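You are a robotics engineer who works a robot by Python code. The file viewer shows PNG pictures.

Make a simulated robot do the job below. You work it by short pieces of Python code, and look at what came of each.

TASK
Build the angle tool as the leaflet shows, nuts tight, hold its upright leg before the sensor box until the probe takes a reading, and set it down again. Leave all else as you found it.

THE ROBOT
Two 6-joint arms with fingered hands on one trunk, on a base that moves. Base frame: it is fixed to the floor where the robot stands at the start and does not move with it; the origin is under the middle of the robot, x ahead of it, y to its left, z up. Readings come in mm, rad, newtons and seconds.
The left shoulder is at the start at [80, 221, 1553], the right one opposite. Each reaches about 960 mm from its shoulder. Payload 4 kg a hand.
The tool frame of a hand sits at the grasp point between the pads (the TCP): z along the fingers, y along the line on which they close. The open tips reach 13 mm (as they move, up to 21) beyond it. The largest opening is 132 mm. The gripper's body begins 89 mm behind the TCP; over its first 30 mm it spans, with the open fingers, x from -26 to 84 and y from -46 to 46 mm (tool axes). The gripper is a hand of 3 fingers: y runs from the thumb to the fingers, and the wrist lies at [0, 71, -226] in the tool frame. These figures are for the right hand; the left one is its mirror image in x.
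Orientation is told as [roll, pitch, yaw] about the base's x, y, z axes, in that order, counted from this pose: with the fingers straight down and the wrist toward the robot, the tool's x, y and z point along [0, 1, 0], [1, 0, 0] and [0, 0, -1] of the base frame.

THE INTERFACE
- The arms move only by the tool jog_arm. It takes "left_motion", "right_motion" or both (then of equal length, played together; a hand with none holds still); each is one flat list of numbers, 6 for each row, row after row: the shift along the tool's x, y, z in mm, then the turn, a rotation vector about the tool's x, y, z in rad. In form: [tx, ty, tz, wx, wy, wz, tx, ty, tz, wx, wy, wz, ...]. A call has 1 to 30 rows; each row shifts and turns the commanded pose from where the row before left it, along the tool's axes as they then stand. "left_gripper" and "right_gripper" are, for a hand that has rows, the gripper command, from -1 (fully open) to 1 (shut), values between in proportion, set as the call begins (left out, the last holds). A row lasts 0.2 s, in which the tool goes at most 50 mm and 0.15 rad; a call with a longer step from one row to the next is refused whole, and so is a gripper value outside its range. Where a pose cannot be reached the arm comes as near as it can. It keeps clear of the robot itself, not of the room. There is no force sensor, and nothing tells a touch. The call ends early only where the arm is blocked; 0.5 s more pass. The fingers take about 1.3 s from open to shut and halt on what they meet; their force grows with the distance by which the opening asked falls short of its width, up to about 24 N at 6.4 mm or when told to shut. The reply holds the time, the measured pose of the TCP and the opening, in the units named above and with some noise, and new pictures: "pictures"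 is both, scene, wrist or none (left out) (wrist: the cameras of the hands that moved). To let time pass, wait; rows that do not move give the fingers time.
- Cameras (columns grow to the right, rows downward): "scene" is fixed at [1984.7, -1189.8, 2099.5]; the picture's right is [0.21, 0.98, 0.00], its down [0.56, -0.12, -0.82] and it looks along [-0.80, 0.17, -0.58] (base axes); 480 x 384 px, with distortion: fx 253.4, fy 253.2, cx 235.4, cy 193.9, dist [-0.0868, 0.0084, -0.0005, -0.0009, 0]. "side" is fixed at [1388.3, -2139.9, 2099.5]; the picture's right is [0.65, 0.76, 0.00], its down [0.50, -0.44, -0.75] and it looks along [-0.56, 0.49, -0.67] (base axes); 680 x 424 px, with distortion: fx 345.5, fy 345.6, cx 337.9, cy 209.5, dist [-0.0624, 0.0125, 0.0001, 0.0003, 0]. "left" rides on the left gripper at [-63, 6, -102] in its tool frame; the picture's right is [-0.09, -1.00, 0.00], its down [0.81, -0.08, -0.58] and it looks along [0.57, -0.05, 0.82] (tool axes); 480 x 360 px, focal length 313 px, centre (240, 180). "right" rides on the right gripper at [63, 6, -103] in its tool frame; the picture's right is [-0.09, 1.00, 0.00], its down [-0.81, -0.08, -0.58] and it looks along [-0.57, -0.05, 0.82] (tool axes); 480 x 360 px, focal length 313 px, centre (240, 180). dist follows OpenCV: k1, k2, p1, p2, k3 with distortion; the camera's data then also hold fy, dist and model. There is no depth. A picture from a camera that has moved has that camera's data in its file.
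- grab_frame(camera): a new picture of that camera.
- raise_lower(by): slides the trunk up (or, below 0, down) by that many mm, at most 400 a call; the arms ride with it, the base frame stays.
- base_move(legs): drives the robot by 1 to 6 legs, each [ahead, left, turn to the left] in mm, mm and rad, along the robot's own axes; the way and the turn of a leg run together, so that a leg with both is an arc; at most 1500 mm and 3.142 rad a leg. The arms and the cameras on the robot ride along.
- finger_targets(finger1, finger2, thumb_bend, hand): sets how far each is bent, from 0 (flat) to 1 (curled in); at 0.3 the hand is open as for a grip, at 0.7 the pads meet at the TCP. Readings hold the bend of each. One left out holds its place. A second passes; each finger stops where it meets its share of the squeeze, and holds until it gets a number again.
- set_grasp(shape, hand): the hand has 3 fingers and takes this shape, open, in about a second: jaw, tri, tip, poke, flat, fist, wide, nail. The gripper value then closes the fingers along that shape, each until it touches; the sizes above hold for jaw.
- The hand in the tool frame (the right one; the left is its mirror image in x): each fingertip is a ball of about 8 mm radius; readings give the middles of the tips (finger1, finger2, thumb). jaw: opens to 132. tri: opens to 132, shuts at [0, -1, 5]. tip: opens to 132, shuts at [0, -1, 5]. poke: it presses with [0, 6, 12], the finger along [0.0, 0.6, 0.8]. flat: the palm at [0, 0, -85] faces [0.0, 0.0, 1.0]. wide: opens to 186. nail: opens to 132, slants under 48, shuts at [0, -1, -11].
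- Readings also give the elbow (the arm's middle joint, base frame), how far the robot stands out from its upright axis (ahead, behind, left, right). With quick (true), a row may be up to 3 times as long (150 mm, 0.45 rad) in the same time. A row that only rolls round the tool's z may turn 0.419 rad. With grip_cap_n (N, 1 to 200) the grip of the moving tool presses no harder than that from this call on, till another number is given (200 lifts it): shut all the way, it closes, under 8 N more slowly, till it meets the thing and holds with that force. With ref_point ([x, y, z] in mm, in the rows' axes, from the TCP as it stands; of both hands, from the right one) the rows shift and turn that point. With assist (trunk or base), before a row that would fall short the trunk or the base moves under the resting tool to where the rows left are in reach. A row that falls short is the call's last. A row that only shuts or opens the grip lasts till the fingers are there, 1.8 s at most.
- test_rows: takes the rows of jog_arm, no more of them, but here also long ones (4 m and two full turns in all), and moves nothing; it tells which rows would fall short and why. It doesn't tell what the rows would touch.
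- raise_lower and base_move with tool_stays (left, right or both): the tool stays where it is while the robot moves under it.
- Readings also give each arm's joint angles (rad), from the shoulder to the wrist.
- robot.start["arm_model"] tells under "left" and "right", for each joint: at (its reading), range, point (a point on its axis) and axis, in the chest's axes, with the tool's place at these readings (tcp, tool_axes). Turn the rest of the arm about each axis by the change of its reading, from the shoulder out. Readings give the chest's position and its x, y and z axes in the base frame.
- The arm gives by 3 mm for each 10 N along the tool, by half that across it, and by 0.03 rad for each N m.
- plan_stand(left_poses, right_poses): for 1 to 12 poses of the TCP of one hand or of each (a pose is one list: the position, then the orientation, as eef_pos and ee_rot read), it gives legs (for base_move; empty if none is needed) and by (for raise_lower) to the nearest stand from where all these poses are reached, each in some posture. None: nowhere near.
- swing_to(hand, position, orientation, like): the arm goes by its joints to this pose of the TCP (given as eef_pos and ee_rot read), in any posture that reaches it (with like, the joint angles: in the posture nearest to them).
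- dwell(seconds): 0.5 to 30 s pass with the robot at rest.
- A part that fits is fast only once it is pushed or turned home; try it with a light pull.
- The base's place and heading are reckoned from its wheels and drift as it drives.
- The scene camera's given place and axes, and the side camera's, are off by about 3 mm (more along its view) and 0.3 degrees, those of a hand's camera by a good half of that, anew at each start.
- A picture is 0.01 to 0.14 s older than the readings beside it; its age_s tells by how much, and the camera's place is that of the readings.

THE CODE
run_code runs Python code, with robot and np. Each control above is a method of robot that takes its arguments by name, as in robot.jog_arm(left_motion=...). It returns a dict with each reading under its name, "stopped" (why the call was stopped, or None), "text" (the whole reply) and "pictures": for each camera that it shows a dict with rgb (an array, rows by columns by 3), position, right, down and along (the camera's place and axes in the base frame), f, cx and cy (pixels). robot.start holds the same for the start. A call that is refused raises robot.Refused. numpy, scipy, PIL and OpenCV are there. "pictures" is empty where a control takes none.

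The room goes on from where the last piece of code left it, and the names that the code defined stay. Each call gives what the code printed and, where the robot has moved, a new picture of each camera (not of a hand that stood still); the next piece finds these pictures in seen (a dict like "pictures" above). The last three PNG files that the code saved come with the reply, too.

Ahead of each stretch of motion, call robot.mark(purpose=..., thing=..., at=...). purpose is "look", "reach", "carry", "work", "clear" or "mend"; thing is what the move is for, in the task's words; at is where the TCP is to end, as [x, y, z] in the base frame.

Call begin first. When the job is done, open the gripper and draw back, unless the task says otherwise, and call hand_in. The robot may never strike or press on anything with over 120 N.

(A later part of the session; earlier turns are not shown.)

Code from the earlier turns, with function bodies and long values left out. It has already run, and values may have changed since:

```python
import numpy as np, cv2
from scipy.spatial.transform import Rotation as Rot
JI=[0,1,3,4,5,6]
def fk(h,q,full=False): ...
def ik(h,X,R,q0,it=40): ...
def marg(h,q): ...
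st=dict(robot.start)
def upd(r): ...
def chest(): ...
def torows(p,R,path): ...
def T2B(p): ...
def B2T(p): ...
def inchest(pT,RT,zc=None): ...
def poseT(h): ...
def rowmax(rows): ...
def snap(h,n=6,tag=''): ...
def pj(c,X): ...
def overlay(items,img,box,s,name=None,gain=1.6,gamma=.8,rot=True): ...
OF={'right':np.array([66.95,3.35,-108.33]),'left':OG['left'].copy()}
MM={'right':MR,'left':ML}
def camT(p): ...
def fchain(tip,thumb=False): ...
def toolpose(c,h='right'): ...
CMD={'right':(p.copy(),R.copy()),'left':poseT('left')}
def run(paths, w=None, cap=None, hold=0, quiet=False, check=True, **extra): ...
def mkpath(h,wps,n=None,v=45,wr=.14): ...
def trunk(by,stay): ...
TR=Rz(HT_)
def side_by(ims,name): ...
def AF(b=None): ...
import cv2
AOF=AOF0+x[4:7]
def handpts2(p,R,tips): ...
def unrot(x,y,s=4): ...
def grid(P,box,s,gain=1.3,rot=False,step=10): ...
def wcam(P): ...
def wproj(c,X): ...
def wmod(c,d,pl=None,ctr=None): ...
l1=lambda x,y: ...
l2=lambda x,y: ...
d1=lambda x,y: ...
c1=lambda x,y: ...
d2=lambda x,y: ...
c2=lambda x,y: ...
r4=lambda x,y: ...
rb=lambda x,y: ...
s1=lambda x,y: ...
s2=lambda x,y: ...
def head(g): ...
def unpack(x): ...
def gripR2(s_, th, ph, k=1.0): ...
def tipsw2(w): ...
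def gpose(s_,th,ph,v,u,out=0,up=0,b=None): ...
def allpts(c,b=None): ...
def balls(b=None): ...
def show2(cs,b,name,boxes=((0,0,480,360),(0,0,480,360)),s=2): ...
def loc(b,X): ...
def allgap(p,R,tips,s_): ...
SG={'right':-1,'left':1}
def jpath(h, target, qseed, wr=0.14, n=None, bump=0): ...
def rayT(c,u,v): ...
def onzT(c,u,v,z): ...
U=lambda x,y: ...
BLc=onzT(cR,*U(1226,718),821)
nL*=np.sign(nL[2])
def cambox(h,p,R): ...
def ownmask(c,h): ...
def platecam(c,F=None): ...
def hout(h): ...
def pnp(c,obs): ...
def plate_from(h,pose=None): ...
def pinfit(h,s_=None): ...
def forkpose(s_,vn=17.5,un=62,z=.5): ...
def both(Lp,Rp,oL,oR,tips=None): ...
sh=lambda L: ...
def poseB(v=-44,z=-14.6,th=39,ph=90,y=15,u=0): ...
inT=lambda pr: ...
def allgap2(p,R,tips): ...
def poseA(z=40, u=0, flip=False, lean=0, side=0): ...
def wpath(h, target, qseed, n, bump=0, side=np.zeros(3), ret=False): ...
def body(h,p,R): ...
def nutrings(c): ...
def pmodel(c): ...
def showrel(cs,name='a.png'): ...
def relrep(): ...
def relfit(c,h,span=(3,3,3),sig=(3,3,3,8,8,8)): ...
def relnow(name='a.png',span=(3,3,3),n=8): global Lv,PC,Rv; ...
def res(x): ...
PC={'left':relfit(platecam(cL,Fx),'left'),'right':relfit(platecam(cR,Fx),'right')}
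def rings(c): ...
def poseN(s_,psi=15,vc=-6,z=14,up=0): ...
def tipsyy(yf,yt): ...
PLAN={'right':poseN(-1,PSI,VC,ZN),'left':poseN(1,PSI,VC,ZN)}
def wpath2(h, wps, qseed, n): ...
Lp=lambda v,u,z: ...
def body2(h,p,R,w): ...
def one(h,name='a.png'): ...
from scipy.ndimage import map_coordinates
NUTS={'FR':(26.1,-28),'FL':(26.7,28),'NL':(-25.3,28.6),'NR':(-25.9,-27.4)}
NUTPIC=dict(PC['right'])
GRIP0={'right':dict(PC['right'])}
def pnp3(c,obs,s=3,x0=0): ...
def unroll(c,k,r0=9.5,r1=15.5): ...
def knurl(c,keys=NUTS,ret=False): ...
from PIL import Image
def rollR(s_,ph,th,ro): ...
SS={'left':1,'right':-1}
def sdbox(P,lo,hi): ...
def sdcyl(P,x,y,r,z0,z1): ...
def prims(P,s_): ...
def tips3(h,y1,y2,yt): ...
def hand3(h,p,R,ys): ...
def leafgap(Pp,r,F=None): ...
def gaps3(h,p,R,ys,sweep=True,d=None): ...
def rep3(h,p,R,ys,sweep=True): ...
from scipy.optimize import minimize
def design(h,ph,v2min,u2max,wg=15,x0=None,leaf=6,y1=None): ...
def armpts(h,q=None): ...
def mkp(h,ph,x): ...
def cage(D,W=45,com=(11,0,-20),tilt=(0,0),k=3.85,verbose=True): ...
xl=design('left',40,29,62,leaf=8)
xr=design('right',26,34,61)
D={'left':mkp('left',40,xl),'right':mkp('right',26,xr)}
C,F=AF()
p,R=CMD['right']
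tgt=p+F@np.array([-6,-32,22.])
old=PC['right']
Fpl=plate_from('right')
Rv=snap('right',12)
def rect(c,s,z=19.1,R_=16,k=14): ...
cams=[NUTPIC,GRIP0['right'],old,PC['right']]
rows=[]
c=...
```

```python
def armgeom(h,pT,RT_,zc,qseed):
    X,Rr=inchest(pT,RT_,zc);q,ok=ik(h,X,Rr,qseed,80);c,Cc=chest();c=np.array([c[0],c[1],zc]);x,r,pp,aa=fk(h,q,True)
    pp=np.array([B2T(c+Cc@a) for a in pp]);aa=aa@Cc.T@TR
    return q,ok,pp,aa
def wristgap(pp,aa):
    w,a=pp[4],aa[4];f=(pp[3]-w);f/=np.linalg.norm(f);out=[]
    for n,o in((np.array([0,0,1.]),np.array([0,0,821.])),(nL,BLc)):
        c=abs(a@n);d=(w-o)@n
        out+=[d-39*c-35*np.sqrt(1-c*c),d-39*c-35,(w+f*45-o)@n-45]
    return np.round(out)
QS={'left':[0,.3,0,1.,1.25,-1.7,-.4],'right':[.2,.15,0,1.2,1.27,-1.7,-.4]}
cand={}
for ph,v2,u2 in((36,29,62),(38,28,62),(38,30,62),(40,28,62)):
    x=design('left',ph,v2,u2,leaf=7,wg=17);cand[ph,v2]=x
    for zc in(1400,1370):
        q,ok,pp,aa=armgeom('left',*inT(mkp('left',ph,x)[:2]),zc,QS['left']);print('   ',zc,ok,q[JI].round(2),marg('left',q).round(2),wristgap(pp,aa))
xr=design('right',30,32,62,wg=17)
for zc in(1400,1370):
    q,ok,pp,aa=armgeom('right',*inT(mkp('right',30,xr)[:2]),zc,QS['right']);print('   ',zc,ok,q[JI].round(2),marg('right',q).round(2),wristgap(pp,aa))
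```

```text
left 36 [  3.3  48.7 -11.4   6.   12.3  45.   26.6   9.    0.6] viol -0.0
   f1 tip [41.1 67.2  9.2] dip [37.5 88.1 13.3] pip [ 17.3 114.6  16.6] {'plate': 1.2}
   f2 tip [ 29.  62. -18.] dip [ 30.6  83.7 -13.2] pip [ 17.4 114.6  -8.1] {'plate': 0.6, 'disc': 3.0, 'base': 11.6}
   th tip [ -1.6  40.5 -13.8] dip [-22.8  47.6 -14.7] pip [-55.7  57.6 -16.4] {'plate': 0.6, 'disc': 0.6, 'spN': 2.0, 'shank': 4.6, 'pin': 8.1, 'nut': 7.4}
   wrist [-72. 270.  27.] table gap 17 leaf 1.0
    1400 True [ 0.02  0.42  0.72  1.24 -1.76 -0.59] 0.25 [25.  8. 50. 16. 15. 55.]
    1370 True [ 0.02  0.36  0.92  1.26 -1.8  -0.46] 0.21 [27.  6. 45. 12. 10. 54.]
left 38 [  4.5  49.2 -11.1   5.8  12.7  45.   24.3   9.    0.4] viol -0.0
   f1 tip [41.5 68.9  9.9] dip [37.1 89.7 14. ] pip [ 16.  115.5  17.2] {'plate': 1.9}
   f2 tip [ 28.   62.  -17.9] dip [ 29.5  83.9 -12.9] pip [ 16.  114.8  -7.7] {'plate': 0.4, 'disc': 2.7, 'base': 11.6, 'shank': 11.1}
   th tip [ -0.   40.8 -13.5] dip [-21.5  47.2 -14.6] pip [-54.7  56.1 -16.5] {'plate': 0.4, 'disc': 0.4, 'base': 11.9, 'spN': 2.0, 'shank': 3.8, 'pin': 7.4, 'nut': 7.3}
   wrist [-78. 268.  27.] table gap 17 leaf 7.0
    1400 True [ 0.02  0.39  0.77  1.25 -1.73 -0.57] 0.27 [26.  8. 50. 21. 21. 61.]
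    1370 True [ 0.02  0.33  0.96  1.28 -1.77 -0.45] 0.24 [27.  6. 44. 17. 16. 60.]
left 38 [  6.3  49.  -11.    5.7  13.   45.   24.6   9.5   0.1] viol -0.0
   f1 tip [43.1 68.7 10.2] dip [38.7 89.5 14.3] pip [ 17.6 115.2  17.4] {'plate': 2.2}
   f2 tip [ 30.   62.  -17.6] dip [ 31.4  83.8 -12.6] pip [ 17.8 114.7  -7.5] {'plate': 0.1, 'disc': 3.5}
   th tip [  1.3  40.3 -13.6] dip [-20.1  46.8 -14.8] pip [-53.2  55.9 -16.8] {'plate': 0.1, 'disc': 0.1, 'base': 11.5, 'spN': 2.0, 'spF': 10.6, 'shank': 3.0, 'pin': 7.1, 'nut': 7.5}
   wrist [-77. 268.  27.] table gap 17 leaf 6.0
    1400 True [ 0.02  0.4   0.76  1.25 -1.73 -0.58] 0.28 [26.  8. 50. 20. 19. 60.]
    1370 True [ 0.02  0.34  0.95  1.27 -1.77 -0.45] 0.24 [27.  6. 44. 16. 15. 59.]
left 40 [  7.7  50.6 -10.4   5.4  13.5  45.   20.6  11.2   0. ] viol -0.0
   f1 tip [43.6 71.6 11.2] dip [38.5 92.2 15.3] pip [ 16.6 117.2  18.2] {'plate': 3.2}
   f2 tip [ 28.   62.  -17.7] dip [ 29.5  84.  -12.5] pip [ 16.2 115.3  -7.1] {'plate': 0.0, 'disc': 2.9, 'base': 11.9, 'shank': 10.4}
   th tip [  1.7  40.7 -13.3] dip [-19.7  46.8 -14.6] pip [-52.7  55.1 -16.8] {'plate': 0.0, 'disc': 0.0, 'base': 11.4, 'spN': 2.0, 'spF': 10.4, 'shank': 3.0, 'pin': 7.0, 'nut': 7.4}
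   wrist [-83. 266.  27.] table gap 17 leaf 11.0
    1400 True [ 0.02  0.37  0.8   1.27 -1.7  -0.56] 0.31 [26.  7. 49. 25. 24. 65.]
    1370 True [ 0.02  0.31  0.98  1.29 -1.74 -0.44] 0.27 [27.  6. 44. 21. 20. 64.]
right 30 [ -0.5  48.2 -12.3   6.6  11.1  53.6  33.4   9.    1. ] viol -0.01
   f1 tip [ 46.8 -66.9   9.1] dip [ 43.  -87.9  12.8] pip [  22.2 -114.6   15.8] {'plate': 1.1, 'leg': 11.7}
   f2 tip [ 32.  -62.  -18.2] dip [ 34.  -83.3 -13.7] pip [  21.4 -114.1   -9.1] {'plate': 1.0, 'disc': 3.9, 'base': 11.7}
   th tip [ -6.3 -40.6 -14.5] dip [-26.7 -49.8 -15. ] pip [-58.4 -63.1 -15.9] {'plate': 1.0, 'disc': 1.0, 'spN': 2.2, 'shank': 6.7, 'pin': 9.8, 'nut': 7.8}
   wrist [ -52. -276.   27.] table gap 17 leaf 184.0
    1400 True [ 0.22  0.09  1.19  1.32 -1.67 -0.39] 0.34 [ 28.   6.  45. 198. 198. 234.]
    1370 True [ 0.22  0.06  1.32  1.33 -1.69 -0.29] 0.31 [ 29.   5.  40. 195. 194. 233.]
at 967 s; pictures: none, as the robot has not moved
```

```python
XD={'left':(38,[5.1,49.6,-11.0,5.8,12.7,45,24.3,9]),'right':(30,[.8,49.,-12.3,6.6,11.1,53.6,33.4,9])}
D={h:mkp(h,*XD[h]) for h in SG}
for h in SG: rep3(h,*D[h])
PLAN={h:D[h][:2] for h in SG}
HD={h:(lambda z:z/np.linalg.norm(z))(D[h][1][:,2]*[1,1,0]) for h in SG}
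BK={'left':72,'right':68}
Fpl=plate_from('right');BASE=np.array([212.2-AOF[0],231.6-AOF[1],833.5,-23.95-90.68]);C,F=AF()
PRE={h:inT((D[h][0]-HD[h]*BK[h]+[0,0,92],D[h][1])) for h in SG}
paths={'left':wpath('left',PRE['left'],QS['left'],20,bump=15),'right':wpath('right',PRE['right'],QS['right'],20,bump=25,side=F@np.array([-15,-20,0.]))}
for h in SG:
    print(h,PRE[h][0].round(0));q=np.array(st[h+'_joint angles'])
    for k,(p,R) in enumerate(paths[h]):
        q,ok,pp,aa=armgeom(h,p,R,st['chest position'][2],q);P_,r=handpts2(p,R,tips3(h,*D[h][2]));B_=np.vstack([P_,cambox(h,p,R),p+np.array([[0,0,-100],[0,0,-140],[0,26,-172]])@R.T]);r=np.r_[r,[0]*8,46,46,35]
        Q=(B_-C)@F;g=min((v_-r).min() for s_ in(-1,1) for v_ in prims(Q,s_).values())
        if k%2==1: print('  ',k,p.round(0),q[JI].round(2),ok,'tool',g.round(0),'leaf',((B_-BLc)@nL-r).min().round(0),'wrist',wristgap(pp,aa)[[1,4]])
    print(rowmax(torows(*CMD[h],paths[h])))
print(robot.test_rows(left_motion=torows(*CMD['left'],paths['left']),right_motion=torows(*CMD['right'],paths['right']))['text'])
```

```text
f1 tip [ 48.1 -67.6   9.1] dip [ 44.3 -88.7  12.8] pip [  23.6 -115.4   15.8] {'plate': 1.1, 'leg': 10.4}
   f2 tip [ 33.4 -62.8 -18.2] dip [ 35.4 -84.1 -13.7] pip [  22.8 -114.8   -9. ] {'plate': 1.1, 'disc': 5.0}
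   th tip [ -5.  -41.3 -14.5] dip [-25.4 -50.6 -15. ] pip [-57.1 -63.9 -15.9] {'plate': 0.2, 'disc': 1.0, 'spN': 3.4, 'shank': 5.3, 'pin': 8.9, 'nut': 8.3}
   wrist [ -50. -277.   27.] table gap 17 leaf 183.0
   f1 tip [42.  69.4 10. ] dip [37.7 90.1 14. ] pip [ 16.6 115.9  17.2] {'plate': 2.0}
   f2 tip [ 28.5  62.4 -17.8] dip [ 30.   84.3 -12.9] pip [ 16.6 115.2  -7.6] {'plate': 0.4, 'disc': 3.2, 'base': 11.8, 'shank': 11.7}
   th tip [  0.5  41.2 -13.4] dip [-21.   47.6 -14.5] pip [-54.1  56.5 -16.4] {'plate': 0.1, 'disc': 0.5, 'base': 12.0, 'spN': 2.5, 'spF': 11.7, 'shank': 3.1, 'pin': 7.0, 'nut': 7.5}
   wrist [-78. 268.  27.] table gap 17 leaf 6.0
left turn 1.8 margin 0.12
right turn 3.58 margin 0.17
right [138. 146. 950.]
   1 [164. 173. 939.] [-0.08  0.03  1.78  0.07 -1.15 -2.53] True tool 26.0 leaf 135.0 wrist [294. 301.]
   3 [155. 167. 947.] [ 0.02  0.01  1.79  0.19 -1.22 -2.31] True tool 37.0 leaf 149.0 wrist [284. 310.]
   5 [147. 161. 954.] [ 0.12 -0.01  1.78  0.31 -1.29 -2.1 ] True tool 48.0 leaf 162.0 wrist [268. 318.]
   7 [140. 156. 960.] [ 0.2  -0.04  1.75  0.43 -1.36 -1.88] True tool 57.0 leaf 175.0 wrist [246. 326.]
   9 [135. 152. 964.] [ 0.27 -0.05  1.71  0.56 -1.43 -1.65] True tool 64.0 leaf 183.0 wrist [221. 331.]
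   11 [132. 149. 966.] [ 0.32 -0.07  1.66  0.69 -1.51 -1.42] True tool 68.0 leaf 187.0 wrist [194. 334.]
   13 [131. 147. 965.] [ 0.35 -0.08  1.6   0.83 -1.58 -1.18] True tool 69.0 leaf 189.0 wrist [168. 331.]
   15 [132. 146. 962.] [ 0.37 -0.07  1.53  0.97 -1.67 -0.93] True tool 68.0 leaf 180.0 wrist [143. 322.]
   17 [134. 146. 957.] [ 0.38 -0.04  1.44  1.12 -1.75 -0.66] True tool 64.0 leaf 169.0 wrist [120. 309.]
   19 [138. 146. 950.] [ 0.38  0.    1.33  1.27 -1.84 -0.39] True tool 59.0 leaf 157.0 wrist [ 98. 290.]
(np.float64(7.237948460665934), np.float64(0.1791038286497198))
left [220. 345. 952.]
   1 [154. 352. 956.] [-0.63 -0.37  1.72  1.02  0.13  0.81] True tool 85.0 leaf 158.0 wrist [120. 331.]
   3 [162. 351. 960.] [-0.52 -0.38  1.77  1.05 -0.12  0.65] True tool 86.0 leaf 153.0 wrist [134. 324.]
   5 [170. 350. 964.] [-0.39 -0.37  1.8   1.07 -0.38  0.48] True tool 86.0 leaf 145.0 wrist [145. 312.]
   7 [179. 349. 966.] [-0.26 -0.35  1.81  1.1  -0.64  0.31] True tool 86.0 leaf 137.0 wrist [151. 295.]
   9 [187. 348. 966.] [-0.14 -0.3   1.78  1.12 -0.9   0.13] True tool 82.0 leaf 127.0 wrist [154. 272.]
   11 [195. 347. 964.] [-0.02 -0.23  1.72  1.14 -1.14 -0.03] True tool 77.0 leaf 117.0 wrist [151. 242.]
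   13 [202. 347. 961.] [ 0.06 -0.13  1.61  1.17 -1.37 -0.18] True tool 72.0 leaf 107.0 wrist [144. 206.]
   15 [209. 346. 958.] [ 0.12 -0.02  1.46  1.18 -1.57 -0.31] True tool 68.0 leaf 97.0 wrist [133. 165.]
   17 [215. 345. 955.] [ 0.15  0.12  1.25  1.2  -1.75 -0.43] True tool 64.0 leaf 84.0 wrist [118. 121.]
   19 [220. 345. 952.] [ 0.17  0.27  0.98  1.21 -1.89 -0.52] True tool 60.0 leaf 73.0 wrist [99. 79.]
(np.float64(4.682526170648942), np.float64(0.09018315118617662))
left hand would fall short: row 4, 5, 6, 7, 8, 9, 10, 11, 12, 13, 14, 15, 16, 17, 18, 19, 20 (row 4: the arm can't take that pose from this posture; short by 4.0 mm and 0.07 rad; another posture of the arm reaches the last pose; with assist the robot looks for a place from which the rows are in reach)
left fingertips at the last pose, as now bent (base frame): [[105.0, -2071.0, 966.0], [103.0, -2077.0, 942.0], [119.0, -2056.0, 949.0]]
right fingertips at the last pose, as now bent (base frame): [[-2.0, -1874.0, 969.0], [-6.0, -1871.0, 946.0], [71.0, -1882.0, 943.0]]
at 967 s; pictures: scene, side
```

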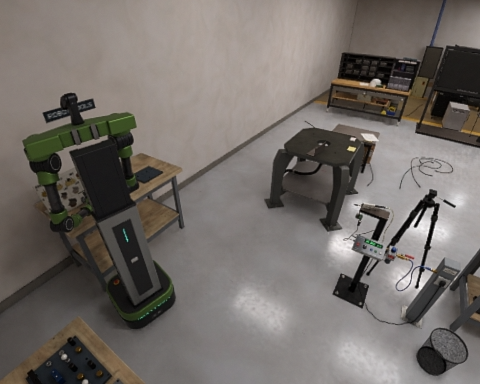

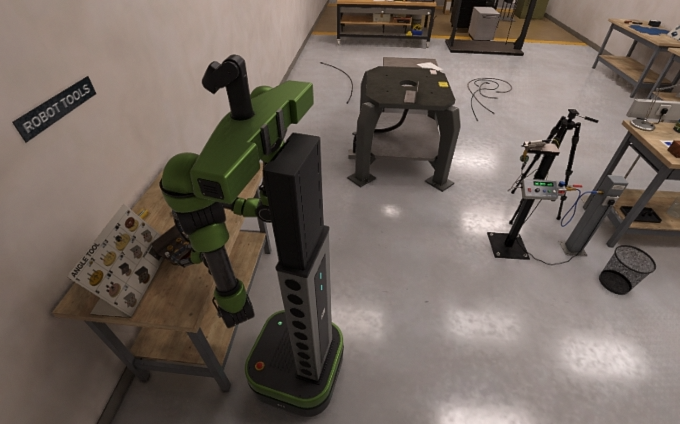

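```python
q0=np.array(st['left_joint angles']);q1,ok,_,_=armgeom('left',*PRE['left'],st['chest position'][2],QS['left']);c,Cc=chest()
for t in np.linspace(0,1,9):
    q=q0+(q1-q0)*t;x,r,pp,aa=fk('left',q,True);p=B2T(c+Cc@x);R=TR.T@Cc@r
    P_,r=handpts2(p,R,tips3('left',*D['left'][2]));B_=np.vstack([P_,cambox('left',p,R),p+np.array([[0,0,-100],[0,0,-140],[0,26,-172]])@R.T]);r=np.r_[r,[0]*8,46,46,35]
    Q=(B_-C)@F;print(round(t,2),p.round(0),'tool',min((v_-r).min() for s_ in(-1,1) for v_ in prims(Q,s_).values()).round(0),'leaf',((B_-BLc)@nL-r).min().round(0))
import io,contextlib
for n in(13,14,16,18,22,25,26):
    with contextlib.redirect_stdout(io.StringIO()): pl_=wpath('left',PRE['left'],QS['left'],n,bump=15)
    print(n,robot.test_rows(left_motion=torows(*CMD['left'],pl_))['text'].split('\n')[0][-260:])
```

```text
0.0 [139. 351. 954.] tool 89.0 leaf 171.0
0.12 [166. 326. 922.] tool 43.0 leaf 132.0
0.25 [191. 304. 895.] tool 6.0 leaf 96.0
0.38 [210. 287. 874.] tool -13.0 leaf 66.0
0.5 [224. 277. 863.] tool -14.0 leaf 44.0
0.62 [231. 276. 864.] tool -14.0 leaf 33.0
0.75 [232. 284. 879.] tool -7.0 leaf 37.0
0.88 [228. 307. 909.] tool 6.0 leaf 50.0
1.0 [220. 345. 952.] tool 60.0 leaf 73.0
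13 every row is in reach
14 left hand would fall short: row 3 (row 3: the arm can't take that pose from this posture; short by 5.0 mm and 0.105 rad; another posture of the arm reaches the last pose; with assist the robot looks for a place from which the rows are in reach)
16 left hand would fall short: row 3, 4, 5, 6 (row 3: the arm can't take that pose from this posture; short by 2.0 mm and 0.052 rad; another posture of the arm reaches the last pose; with assist the robot looks for a place from which the rows are in reach)
18 left hand would fall short: row 4, 5, 6 (row 4: the arm can't take that pose from this posture; short by 5.0 mm and 0.087 rad; another posture of the arm reaches the last pose; with assist the robot looks for a place from which the rows are in reach)
22 left hand would fall short: row 4, 5, 6 (row 4: the arm can't take that pose from this posture; short by 3.0 mm and 0.052 rad; another posture of the arm reaches the last pose; with assist the robot looks for a place from which the rows are in reach)
25 left hand would fall short: row 5, 6, 7, 8 (row 5: the arm can't take that pose from this posture; short by 4.0 mm and 0.07 rad; another posture of the arm reaches the last pose; with assist the robot looks for a place from which the rows are in reach)
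26 t hand would fall short: row 5, 6, 7, 8, 9, 10, 11 (row 5: the arm can't take that pose from this posture; short by 4.0 mm and 0.07 rad; another posture of the arm reaches the last pose; with assist the robot looks for a place from which the rows are in reach)
at 967 s; pictures: scene, side
```

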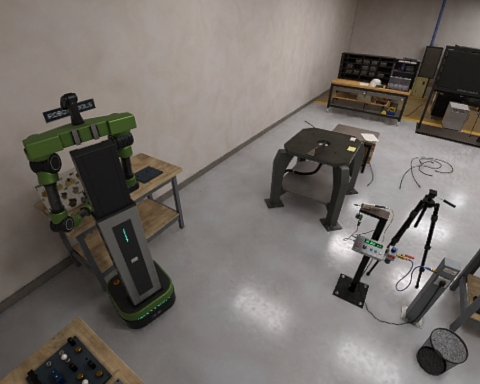

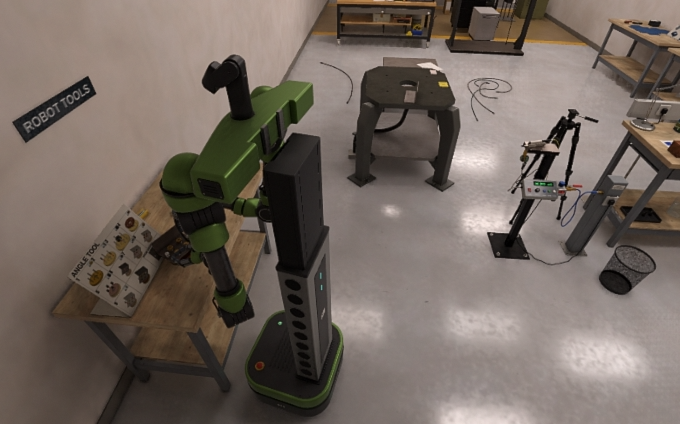

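```python
with contextlib.redirect_stdout(io.StringIO()):
    pl13=wpath('left',PRE['left'],QS['left'],13,bump=15);pl39=wpath('left',PRE['left'],QS['left'],39,bump=15)
    pr_=wpath('right',PRE['right'],QS['right'],25,bump=15,side=F@np.array([-8,-10,0.]))
pl_=pl13[:6]+pl39[20:];pl_=pl_[:25];print(len(pl_),np.allclose(pl_[-1][0],PRE['left'][0]))
paths={'left':pl_,'right':pr_}
for h in SG: print(rowmax(torows(*CMD[h],paths[h])))
tx=robot.test_rows(left_motion=torows(*CMD['left'],pl_),right_motion=torows(*CMD['right'],pr_))['text'];print(tx.split('\n')[0])
if 'short' not in tx:
    robot.mark(purpose='reach',thing='angle tool',at=T2B(inT(D['right'][:2])[0]).tolist())
    bf=lambda y:round(.7-(y-8)/165,3)
    for h in SG:
        y1,y2,yt=D[h][2];upd(robot.finger_targets(finger1=bf(y1),finger2=bf(y2),thumb_bend=.7,hand=h));print(h,st[h+'_bend'],st[h+'_fingertips'])
    run(paths,check=False)
```

```text
25 True
(np.float64(3.99709954772685), np.float64(0.14242597896337478))
(np.float64(7.198138929540571), np.float64(0.13871052846653928))
every row is in reach
right [0.42, 0.54, 0.7] [[11.8, 54.4, 6.5], [-11.6, 35.8, 4.4], [-0.3, -10.1, 3.8]]
left [0.48, 0.6, 0.7] [[-11.4, 44.8, 5.9], [11.7, 25.5, 6.2], [0.3, -9.0, 4.0]]
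left T [215.   343.01 952.2 ] rpy [-84.63 -12.66  13.43] w 41.1 q [ 0.17  0.23  1.04  1.23 -1.89 -0.51] tips [[-12.3, 45.7, 6.6], [11.7, 25.5, 6.2], [0.3, -9.0, 4.0]] zc 1481.3 t 975.5
right T [136.21 145.43 950.8 ] rpy [ 83.25 -11.29 -52.41] w 49.0 q [ 0.39 -0.02  1.36  1.27 -1.85 -0.39] tips [[11.8, 54.4, 6.5], [-11.6, 35.8, 4.4], [-0.2, -9.0, 3.4]] zc 1481.3 t 975.5
at 976 s; pictures: scene, right, left, side
```

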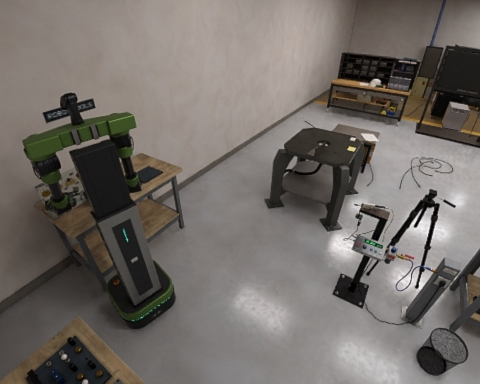

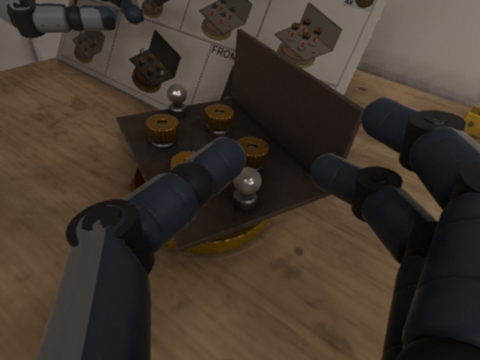

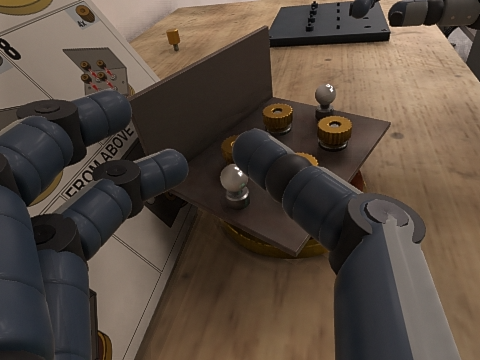

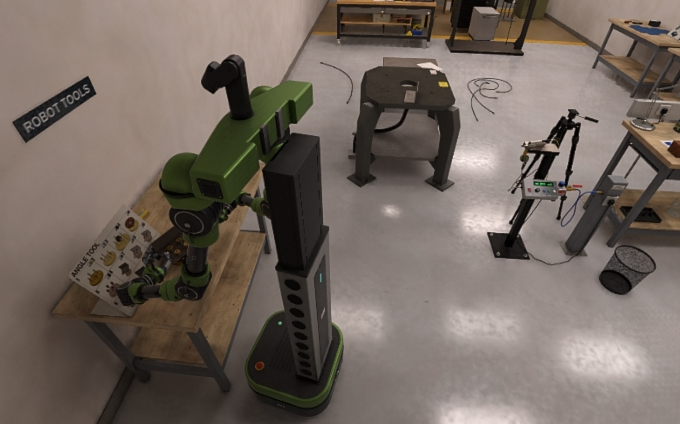

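```python
def freshfit(span=(4,4,4),n=8,name='a.png',sig=(4,4,4,10,10,10),Fs=None):
    for h in SG:
        V_=snap(h,n);PC[h]=relfit(platecam(camT(V_),(Fs or {}).get(h)),h,span,sig)
    showrel([PC['left'],PC['right']],name)
def rel3():
    for h in SG:
        p,R=toolpose(PC[h],h);d=p-D[h][0];s_=SS[h];yh=np.cross(HD[h],[0,0,1.])*s_*-1
        print(h,'off plan: along',(d@HD[h]).round(1),'toward fingers',(d@yh*np.sign(yh[0])).round(1),'up',d[2].round(1),'rot',np.degrees(Rot.from_matrix(R@D[h][1].T).as_rotvec()).round(1),'tips',[(p+R@np.array(t)).round(1).tolist() for t in st[h+'_fingertips']])
        C1,F1=plate_from(h);print('    plate',C1.round(1),np.degrees(Rot.from_matrix(F1).as_euler('xyz')).round(2),'read-cmd',(poseT(h)[0]-CMD[h][0]).round(1),np.degrees(Rot.from_matrix(poseT(h)[1]@CMD[h][1].T).as_rotvec()).round(1))
freshfit();rel3()
```

```text
right fit [ 1.4  1.5  0.6  5.  -2.1  4.3] [0.47 0.22 0.35 1.43 1.85 1.04] (0.25, 154)
left fit [1.3 3.8 0.4 1.  2.3 2.7] [0.29 0.2  0.35 1.35 1.28 0.85] (0.28, 177)
right off plan: along -68.7 toward fingers 0.3 up 92.9 rot [0.2 0.  0.1] tips [[15.5, -126.4, 101.6], [1.0, -123.9, 75.5], [-39.3, -101.5, 78.3]]
    plate [210.6 230.8 869.8] [ -0.33  -0.25 -23.8 ] read-cmd [-1.9 -1.   0.4] [-0.2 -0.1  0.2]
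left off plan: along -73.8 toward fingers -1.9 up 93.2 rot [-0.4 -0.4  0.4] tips [[-3.7, 125.9, 103.5], [-16.9, 119.2, 75.8], [-46.4, 98.2, 79.6]]
    plate [210.4 228.6 870. ] [  0.02   0.01 -23.78] read-cmd [-4.5 -1.7  0.5] [-0.5 -0.2  0.6]
at 976 s; pictures: a.png
```

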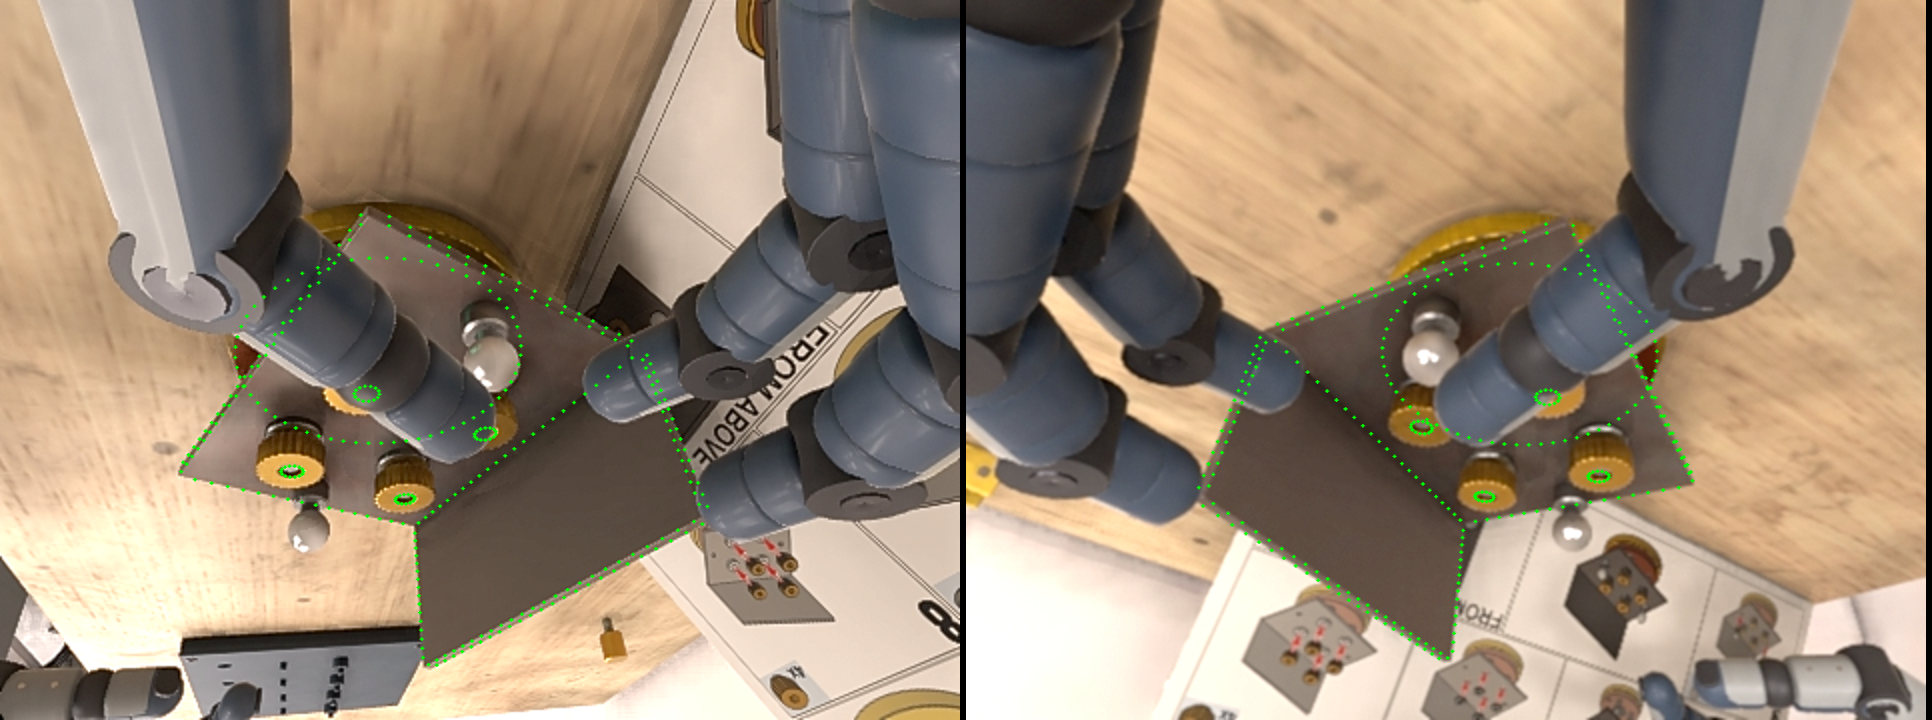

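```python
Fs={h:plate_from(h) for h in SG}
trunk(-89,None)
freshfit(Fs=Fs,span=(3,3,3));rel3()
```

```text
time: 977.3
left T [214.71 343.43 864.2 ] rpy [-84.63 -12.66  13.43] w 41.1 q [ 0.17  0.23  1.05  1.23 -1.89 -0.5 ] tips [[-12.3, 45.7, 6.6], [11.7, 25.5, 6.2], [0.3, -9.0, 4.0]] zc 1391.5 t 977.3
  cmd-read [ 4.8   1.28 -1.5 ]
right T [134.2  147.24 862.5 ] rpy [ 83.19 -11.34 -52.47] w 49.0 q [ 0.39 -0.02  1.36  1.27 -1.85 -0.39] tips [[11.8, 54.4, 6.5], [-11.6, 35.8, 4.4], [-0.2, -9.0, 3.4]] zc 1391.5 t 977.3
  cmd-read [ 3.86 -0.76 -1.1 ]
right fit [ 0.4 -0.1  0.7 -0.3  2.  -2.9] [0.23 0.18 0.19 0.97 1.39 0.79] (0.2, 112)
left fit [ 0.8 -0.2 -0.4 -0.8  1.   0.8] [0.19 0.19 0.19 0.92 1.24 0.68] (0.28, 133)
right off plan: along -69.4 toward fingers -1.1 up 4.8 rot [-0.  -0.1 -0. ] tips [[13.8, -126.3, 13.8], [-0.6, -123.9, -12.4], [-40.9, -101.4, -9.8]]
    plate [209.8 232.6 869.7] [ -0.19  -0.16 -23.74] read-cmd [-3.9  0.8  1.1] [-0.3 -0.1  0.2]
left off plan: along -73.9 toward fingers -2.2 up 4.5 rot [-0.4 -0.3  0.4] tips [[-4.0, 125.7, 14.9], [-17.1, 119.1, -12.8], [-46.6, 98.2, -9.1]]
    plate [210.4 229.  870.8] [ -0.06  -0.04 -23.75] read-cmd [-4.8 -1.3  1.5] [-0.5 -0.2  0.6]
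at 977 s; pictures: scene, right, left, side, a.png
```

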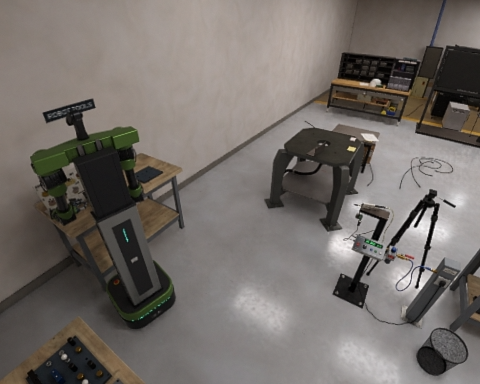

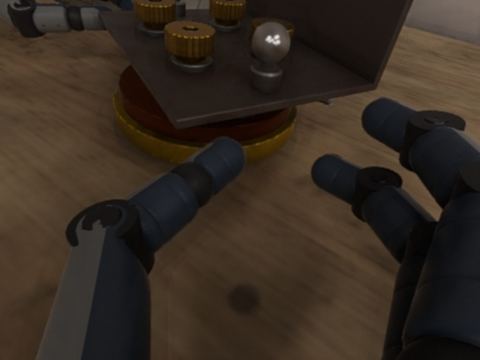

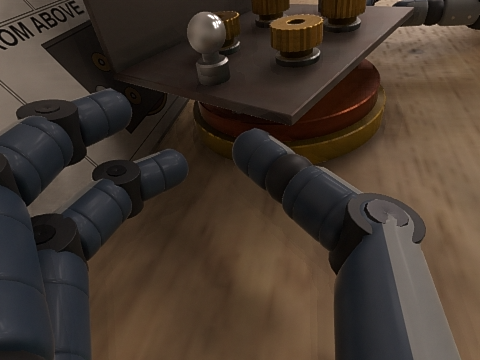

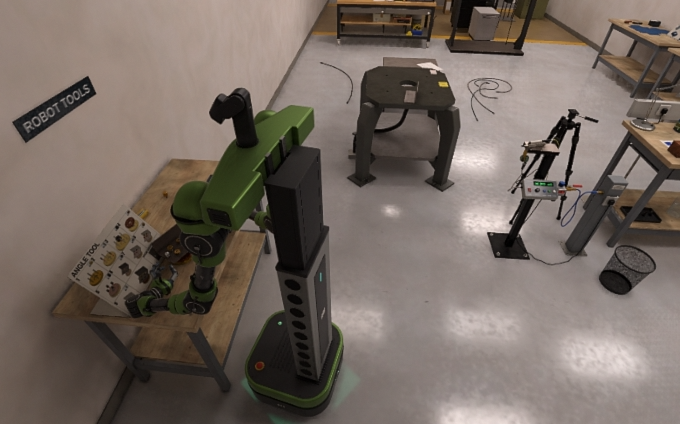

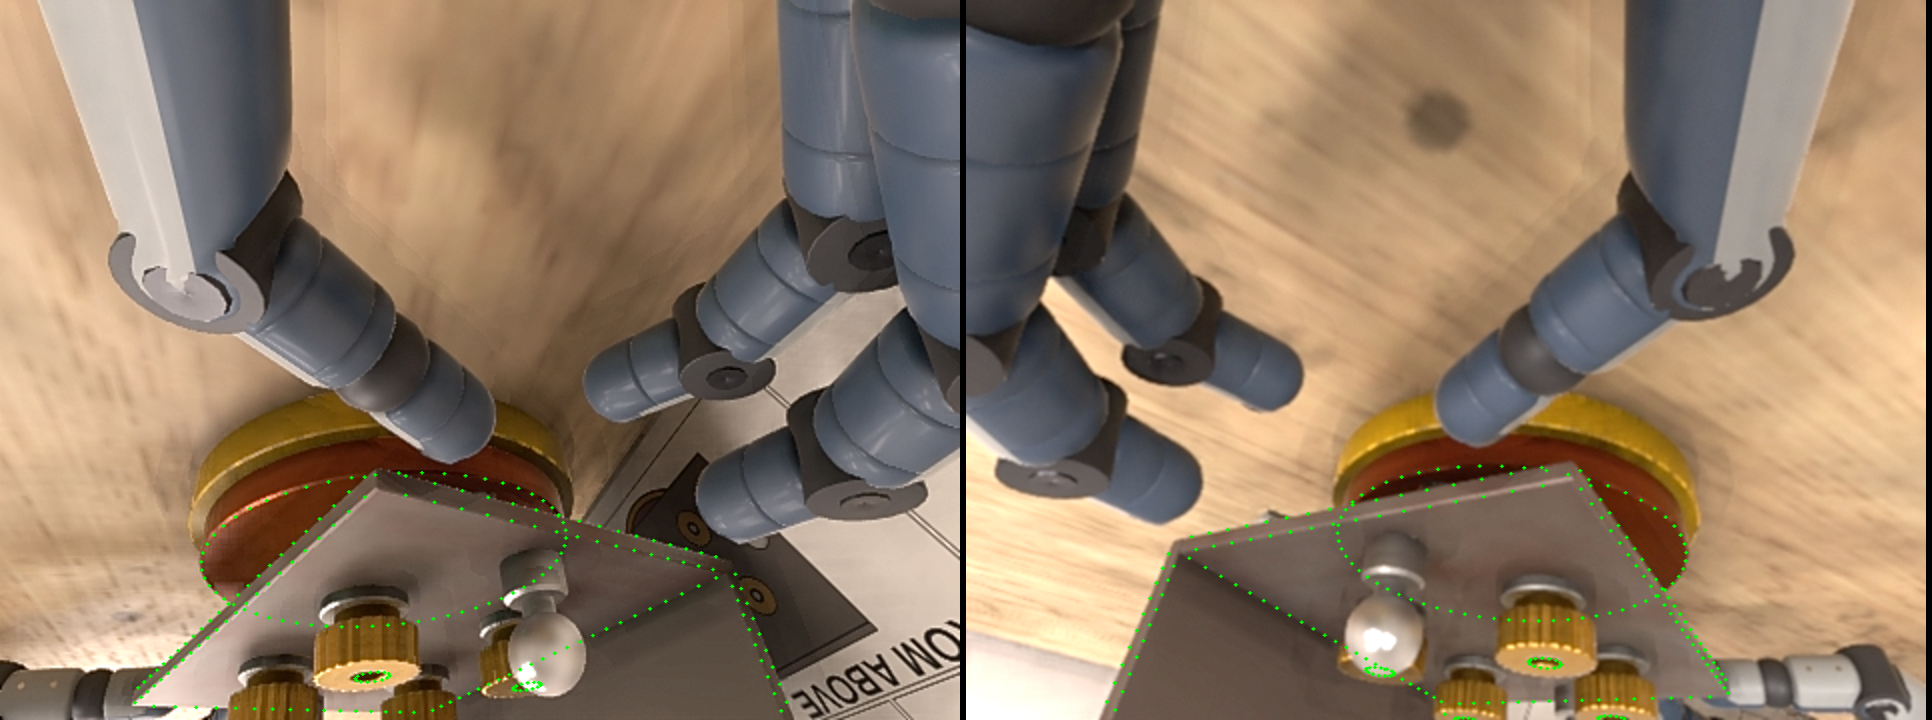

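```python
def tgt(h,back,up=0,side=0):
    Cc_,Fc=plate_from(h,CMD[h]);yh=np.array([HD[h][1]*-SS[h],HD[h][0]*SS[h],0])
    return Cc_+Fc@(D[h][0]-HD[h]*back+[0,0,up]+yh*side),Fc@D[h][1]
def moved(h,R0_,r0):
    # camera in the plate frame, carried by the change of the read pose
    Cq,Fq=plate_from(h,r0);p,R=poseT(h);pp_,Rp=Fq.T@(p-Cq),Fq.T@R
    return dict(PC[h],o=pp_+Rp@OF[h],M=Rp@MM[h])
def step(paths,span=(2.25,2.25,2.25),name='a.png',sig=(3,3,3,6,6,6),**kw):
    r0={h:poseT(h) for h in SG};run(paths,quiet=True,**kw)
    for h in SG:
        c=moved(h,None,r0[h]);PC[h]=relfit(dict(c,img=snap(h,8)),h,span,sig)
    show3(name);rel3()
def handsil(c,h):
    p,R=toolpose(c,h);out=[]
    for k,t in enumerate(st[h+'_fingertips']):
        ch=fchain(t,k==2)
        for X,r in zip(ch[:3],(8,8.7,10.5)):
            X=p+R@X;d=X-c['o'];d/=np.linalg.norm(d);e1=np.cross(d,[0,0,1]);e1/=np.linalg.norm(e1);e2=np.cross(d,e1);a=np.linspace(0,2*np.pi,20,endpoint=False)
            out.append((c,X+r*(np.outer(np.cos(a),e1)+np.outer(np.sin(a),e2))))
    return out
def show3(name='a.png',hand=True):
    side_by([overlay(pmodel(c)+nutrings(c)+(handsil(c,c['h']) if hand else []),c['img'],(0,0,480,360),2,gain=1.6 if c['h']=='left' else 2.1,rot=False) for c in(PC['left'],PC['right'])],name)
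step({h:[tgt(h,BK[h]-5,1),tgt(h,BK[h]-13,0),tgt(h,BK[h]-22,0)] for h in SG})
```

```text
right fit [ 0.7  0.6  0.4 -2.4 -0.3  0.1] [0.17 0.13 0.16 0.97 1.18 0.76] (0.26, 118)
left fit [ 0.4 -0.1  1.  -0.   0.9  1.1] [0.13 0.13 0.15 0.87 1.03 0.65] (0.2, 123)
right off plan: along -45.3 toward fingers 0.5 up -1.3 rot [ 0.3  0.4 -0.1] tips [[27.5, -106.4, 7.1], [12.8, -103.8, -18.9], [-27.4, -81.3, -15.9]]
    plate [209.1 232.4 869.8] [ -0.08  -0.24 -23.74] read-cmd [-3.7  0.6 -0.4] [ 0.1 -0.   0.1]
left off plan: along -49.8 toward fingers 0.8 up -0.1 rot [-0.2  0.2 -0.1] tips [[13.6, 108.1, 10.0], [0.2, 101.7, -17.6], [-29.5, 81.0, -13.7]]
    plate [210.3 229.3 869.9] [ -0.08  -0.03 -23.67] read-cmd [-3.9 -0.9  0.7] [-0.6  0.1  0.5]
at 979 s; pictures: scene, right, left, side, a.png
```

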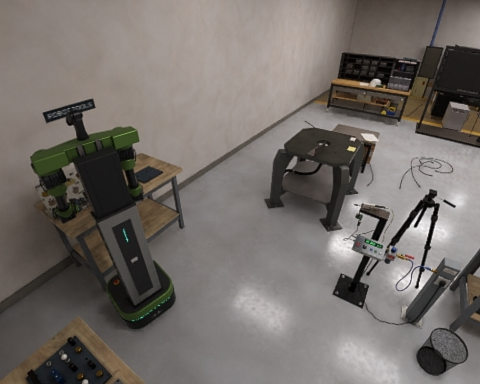

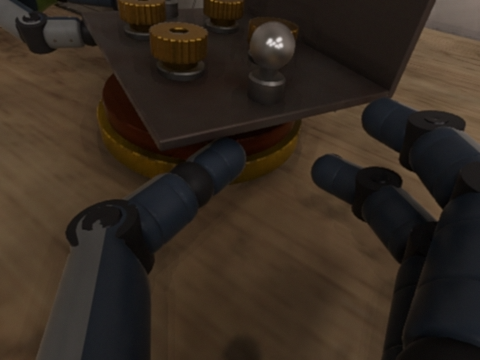

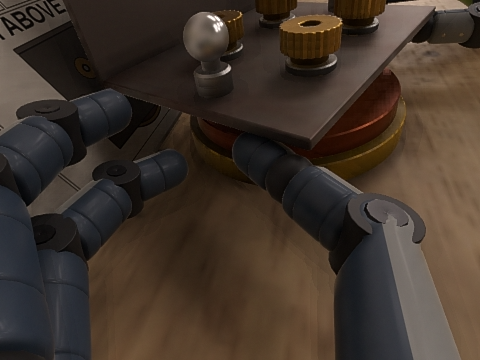

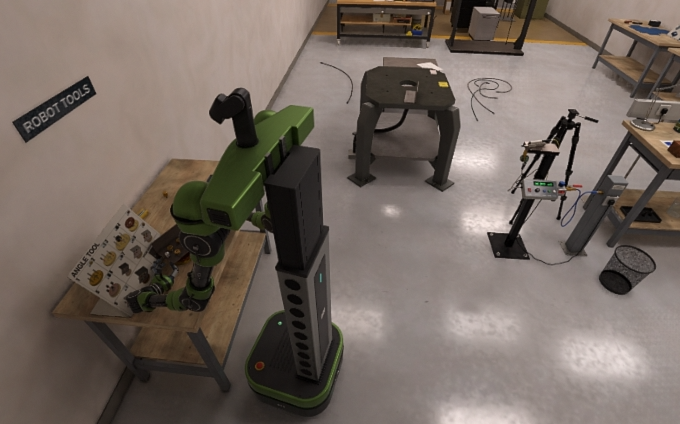

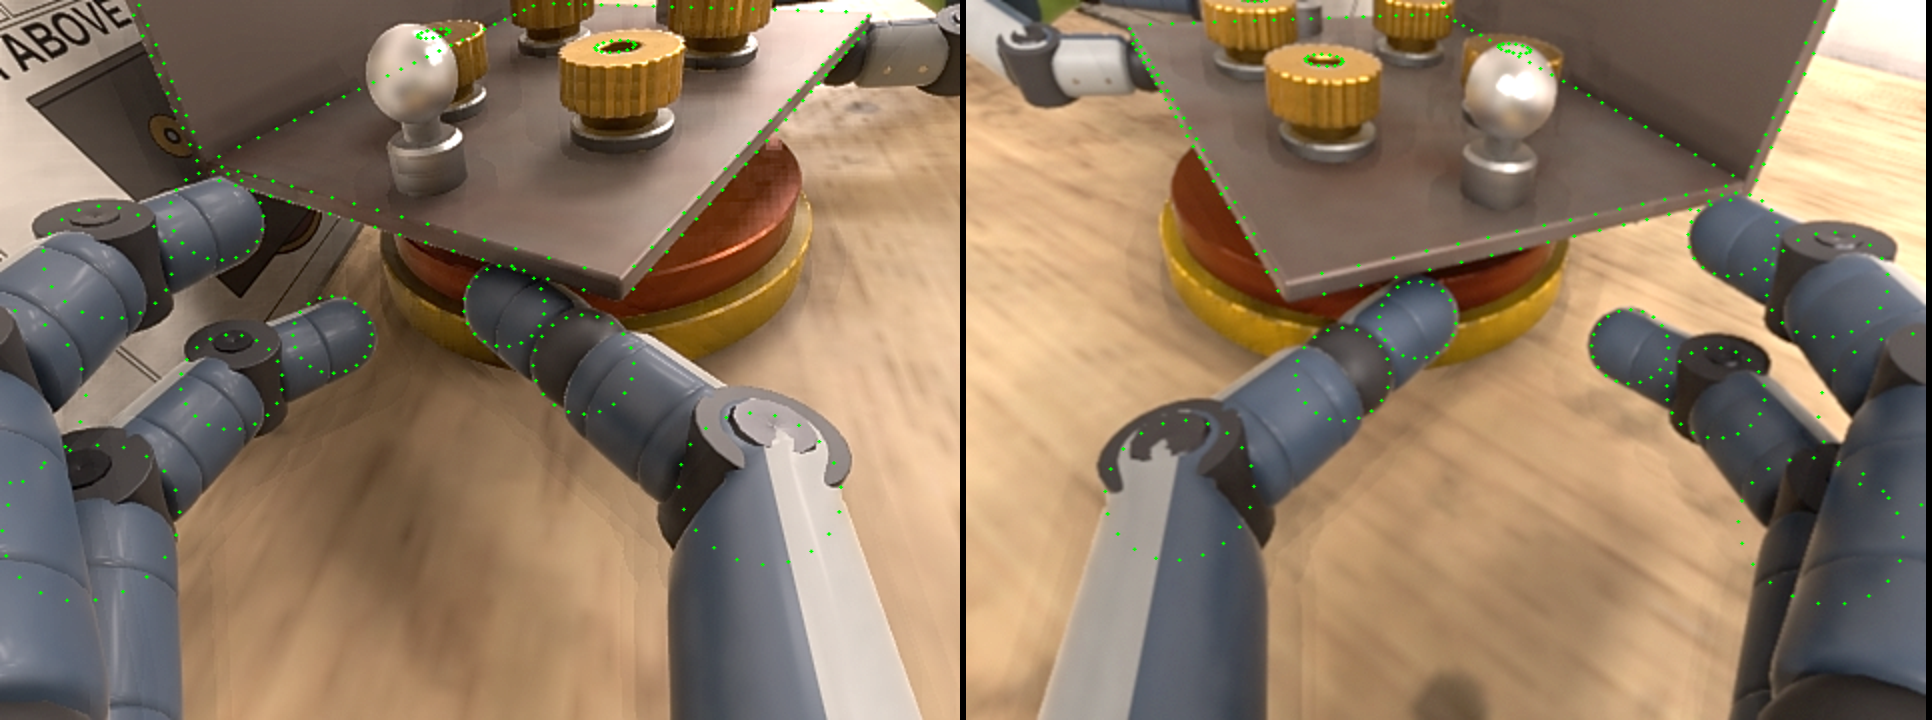

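```python
step({'left':[tgt('left',b,0) for b in(43,35,28,22)],'right':[tgt('right',b,-.2) for b in(40,33,26,20)]})
```

```text
right fit [-2.   1.7  0.8 -0.2 -0.1 -2.8] [0.13 0.1  0.18 1.08 1.06 0.87] (0.26, 127)
left fit [-0.7 -1.3 -0.8  1.2 -5.9 -1.3] [0.09 0.09 0.15 0.92 0.85 0.64] (0.18, 108)
right off plan: along -20.3 toward fingers -0.5 up -0.2 rot [-0.1  0.   0.1] tips [[39.0, -84.0, 8.7], [24.5, -81.6, -17.4], [-15.8, -59.2, -14.8]]
    plate [210.4 230.  869.1] [ -0.    -0.15 -23.85] read-cmd [-3.1 -1.4 -1.1] [0.2 0.1 0.1]
left off plan: along -21.5 toward fingers -0.1 up -0.2 rot [-0.  -0.5  0.3] tips [[29.9, 85.6, 10.4], [16.9, 79.1, -17.4], [-12.7, 58.1, -13.9]]
    plate [210.5 230.2 870.5] [ -0.09   0.16 -23.96] read-cmd [-3.1 -0.6  1.4] [-0.8 -0.2  0.6]
at 980 s; pictures: scene, right, left, side, a.png
```

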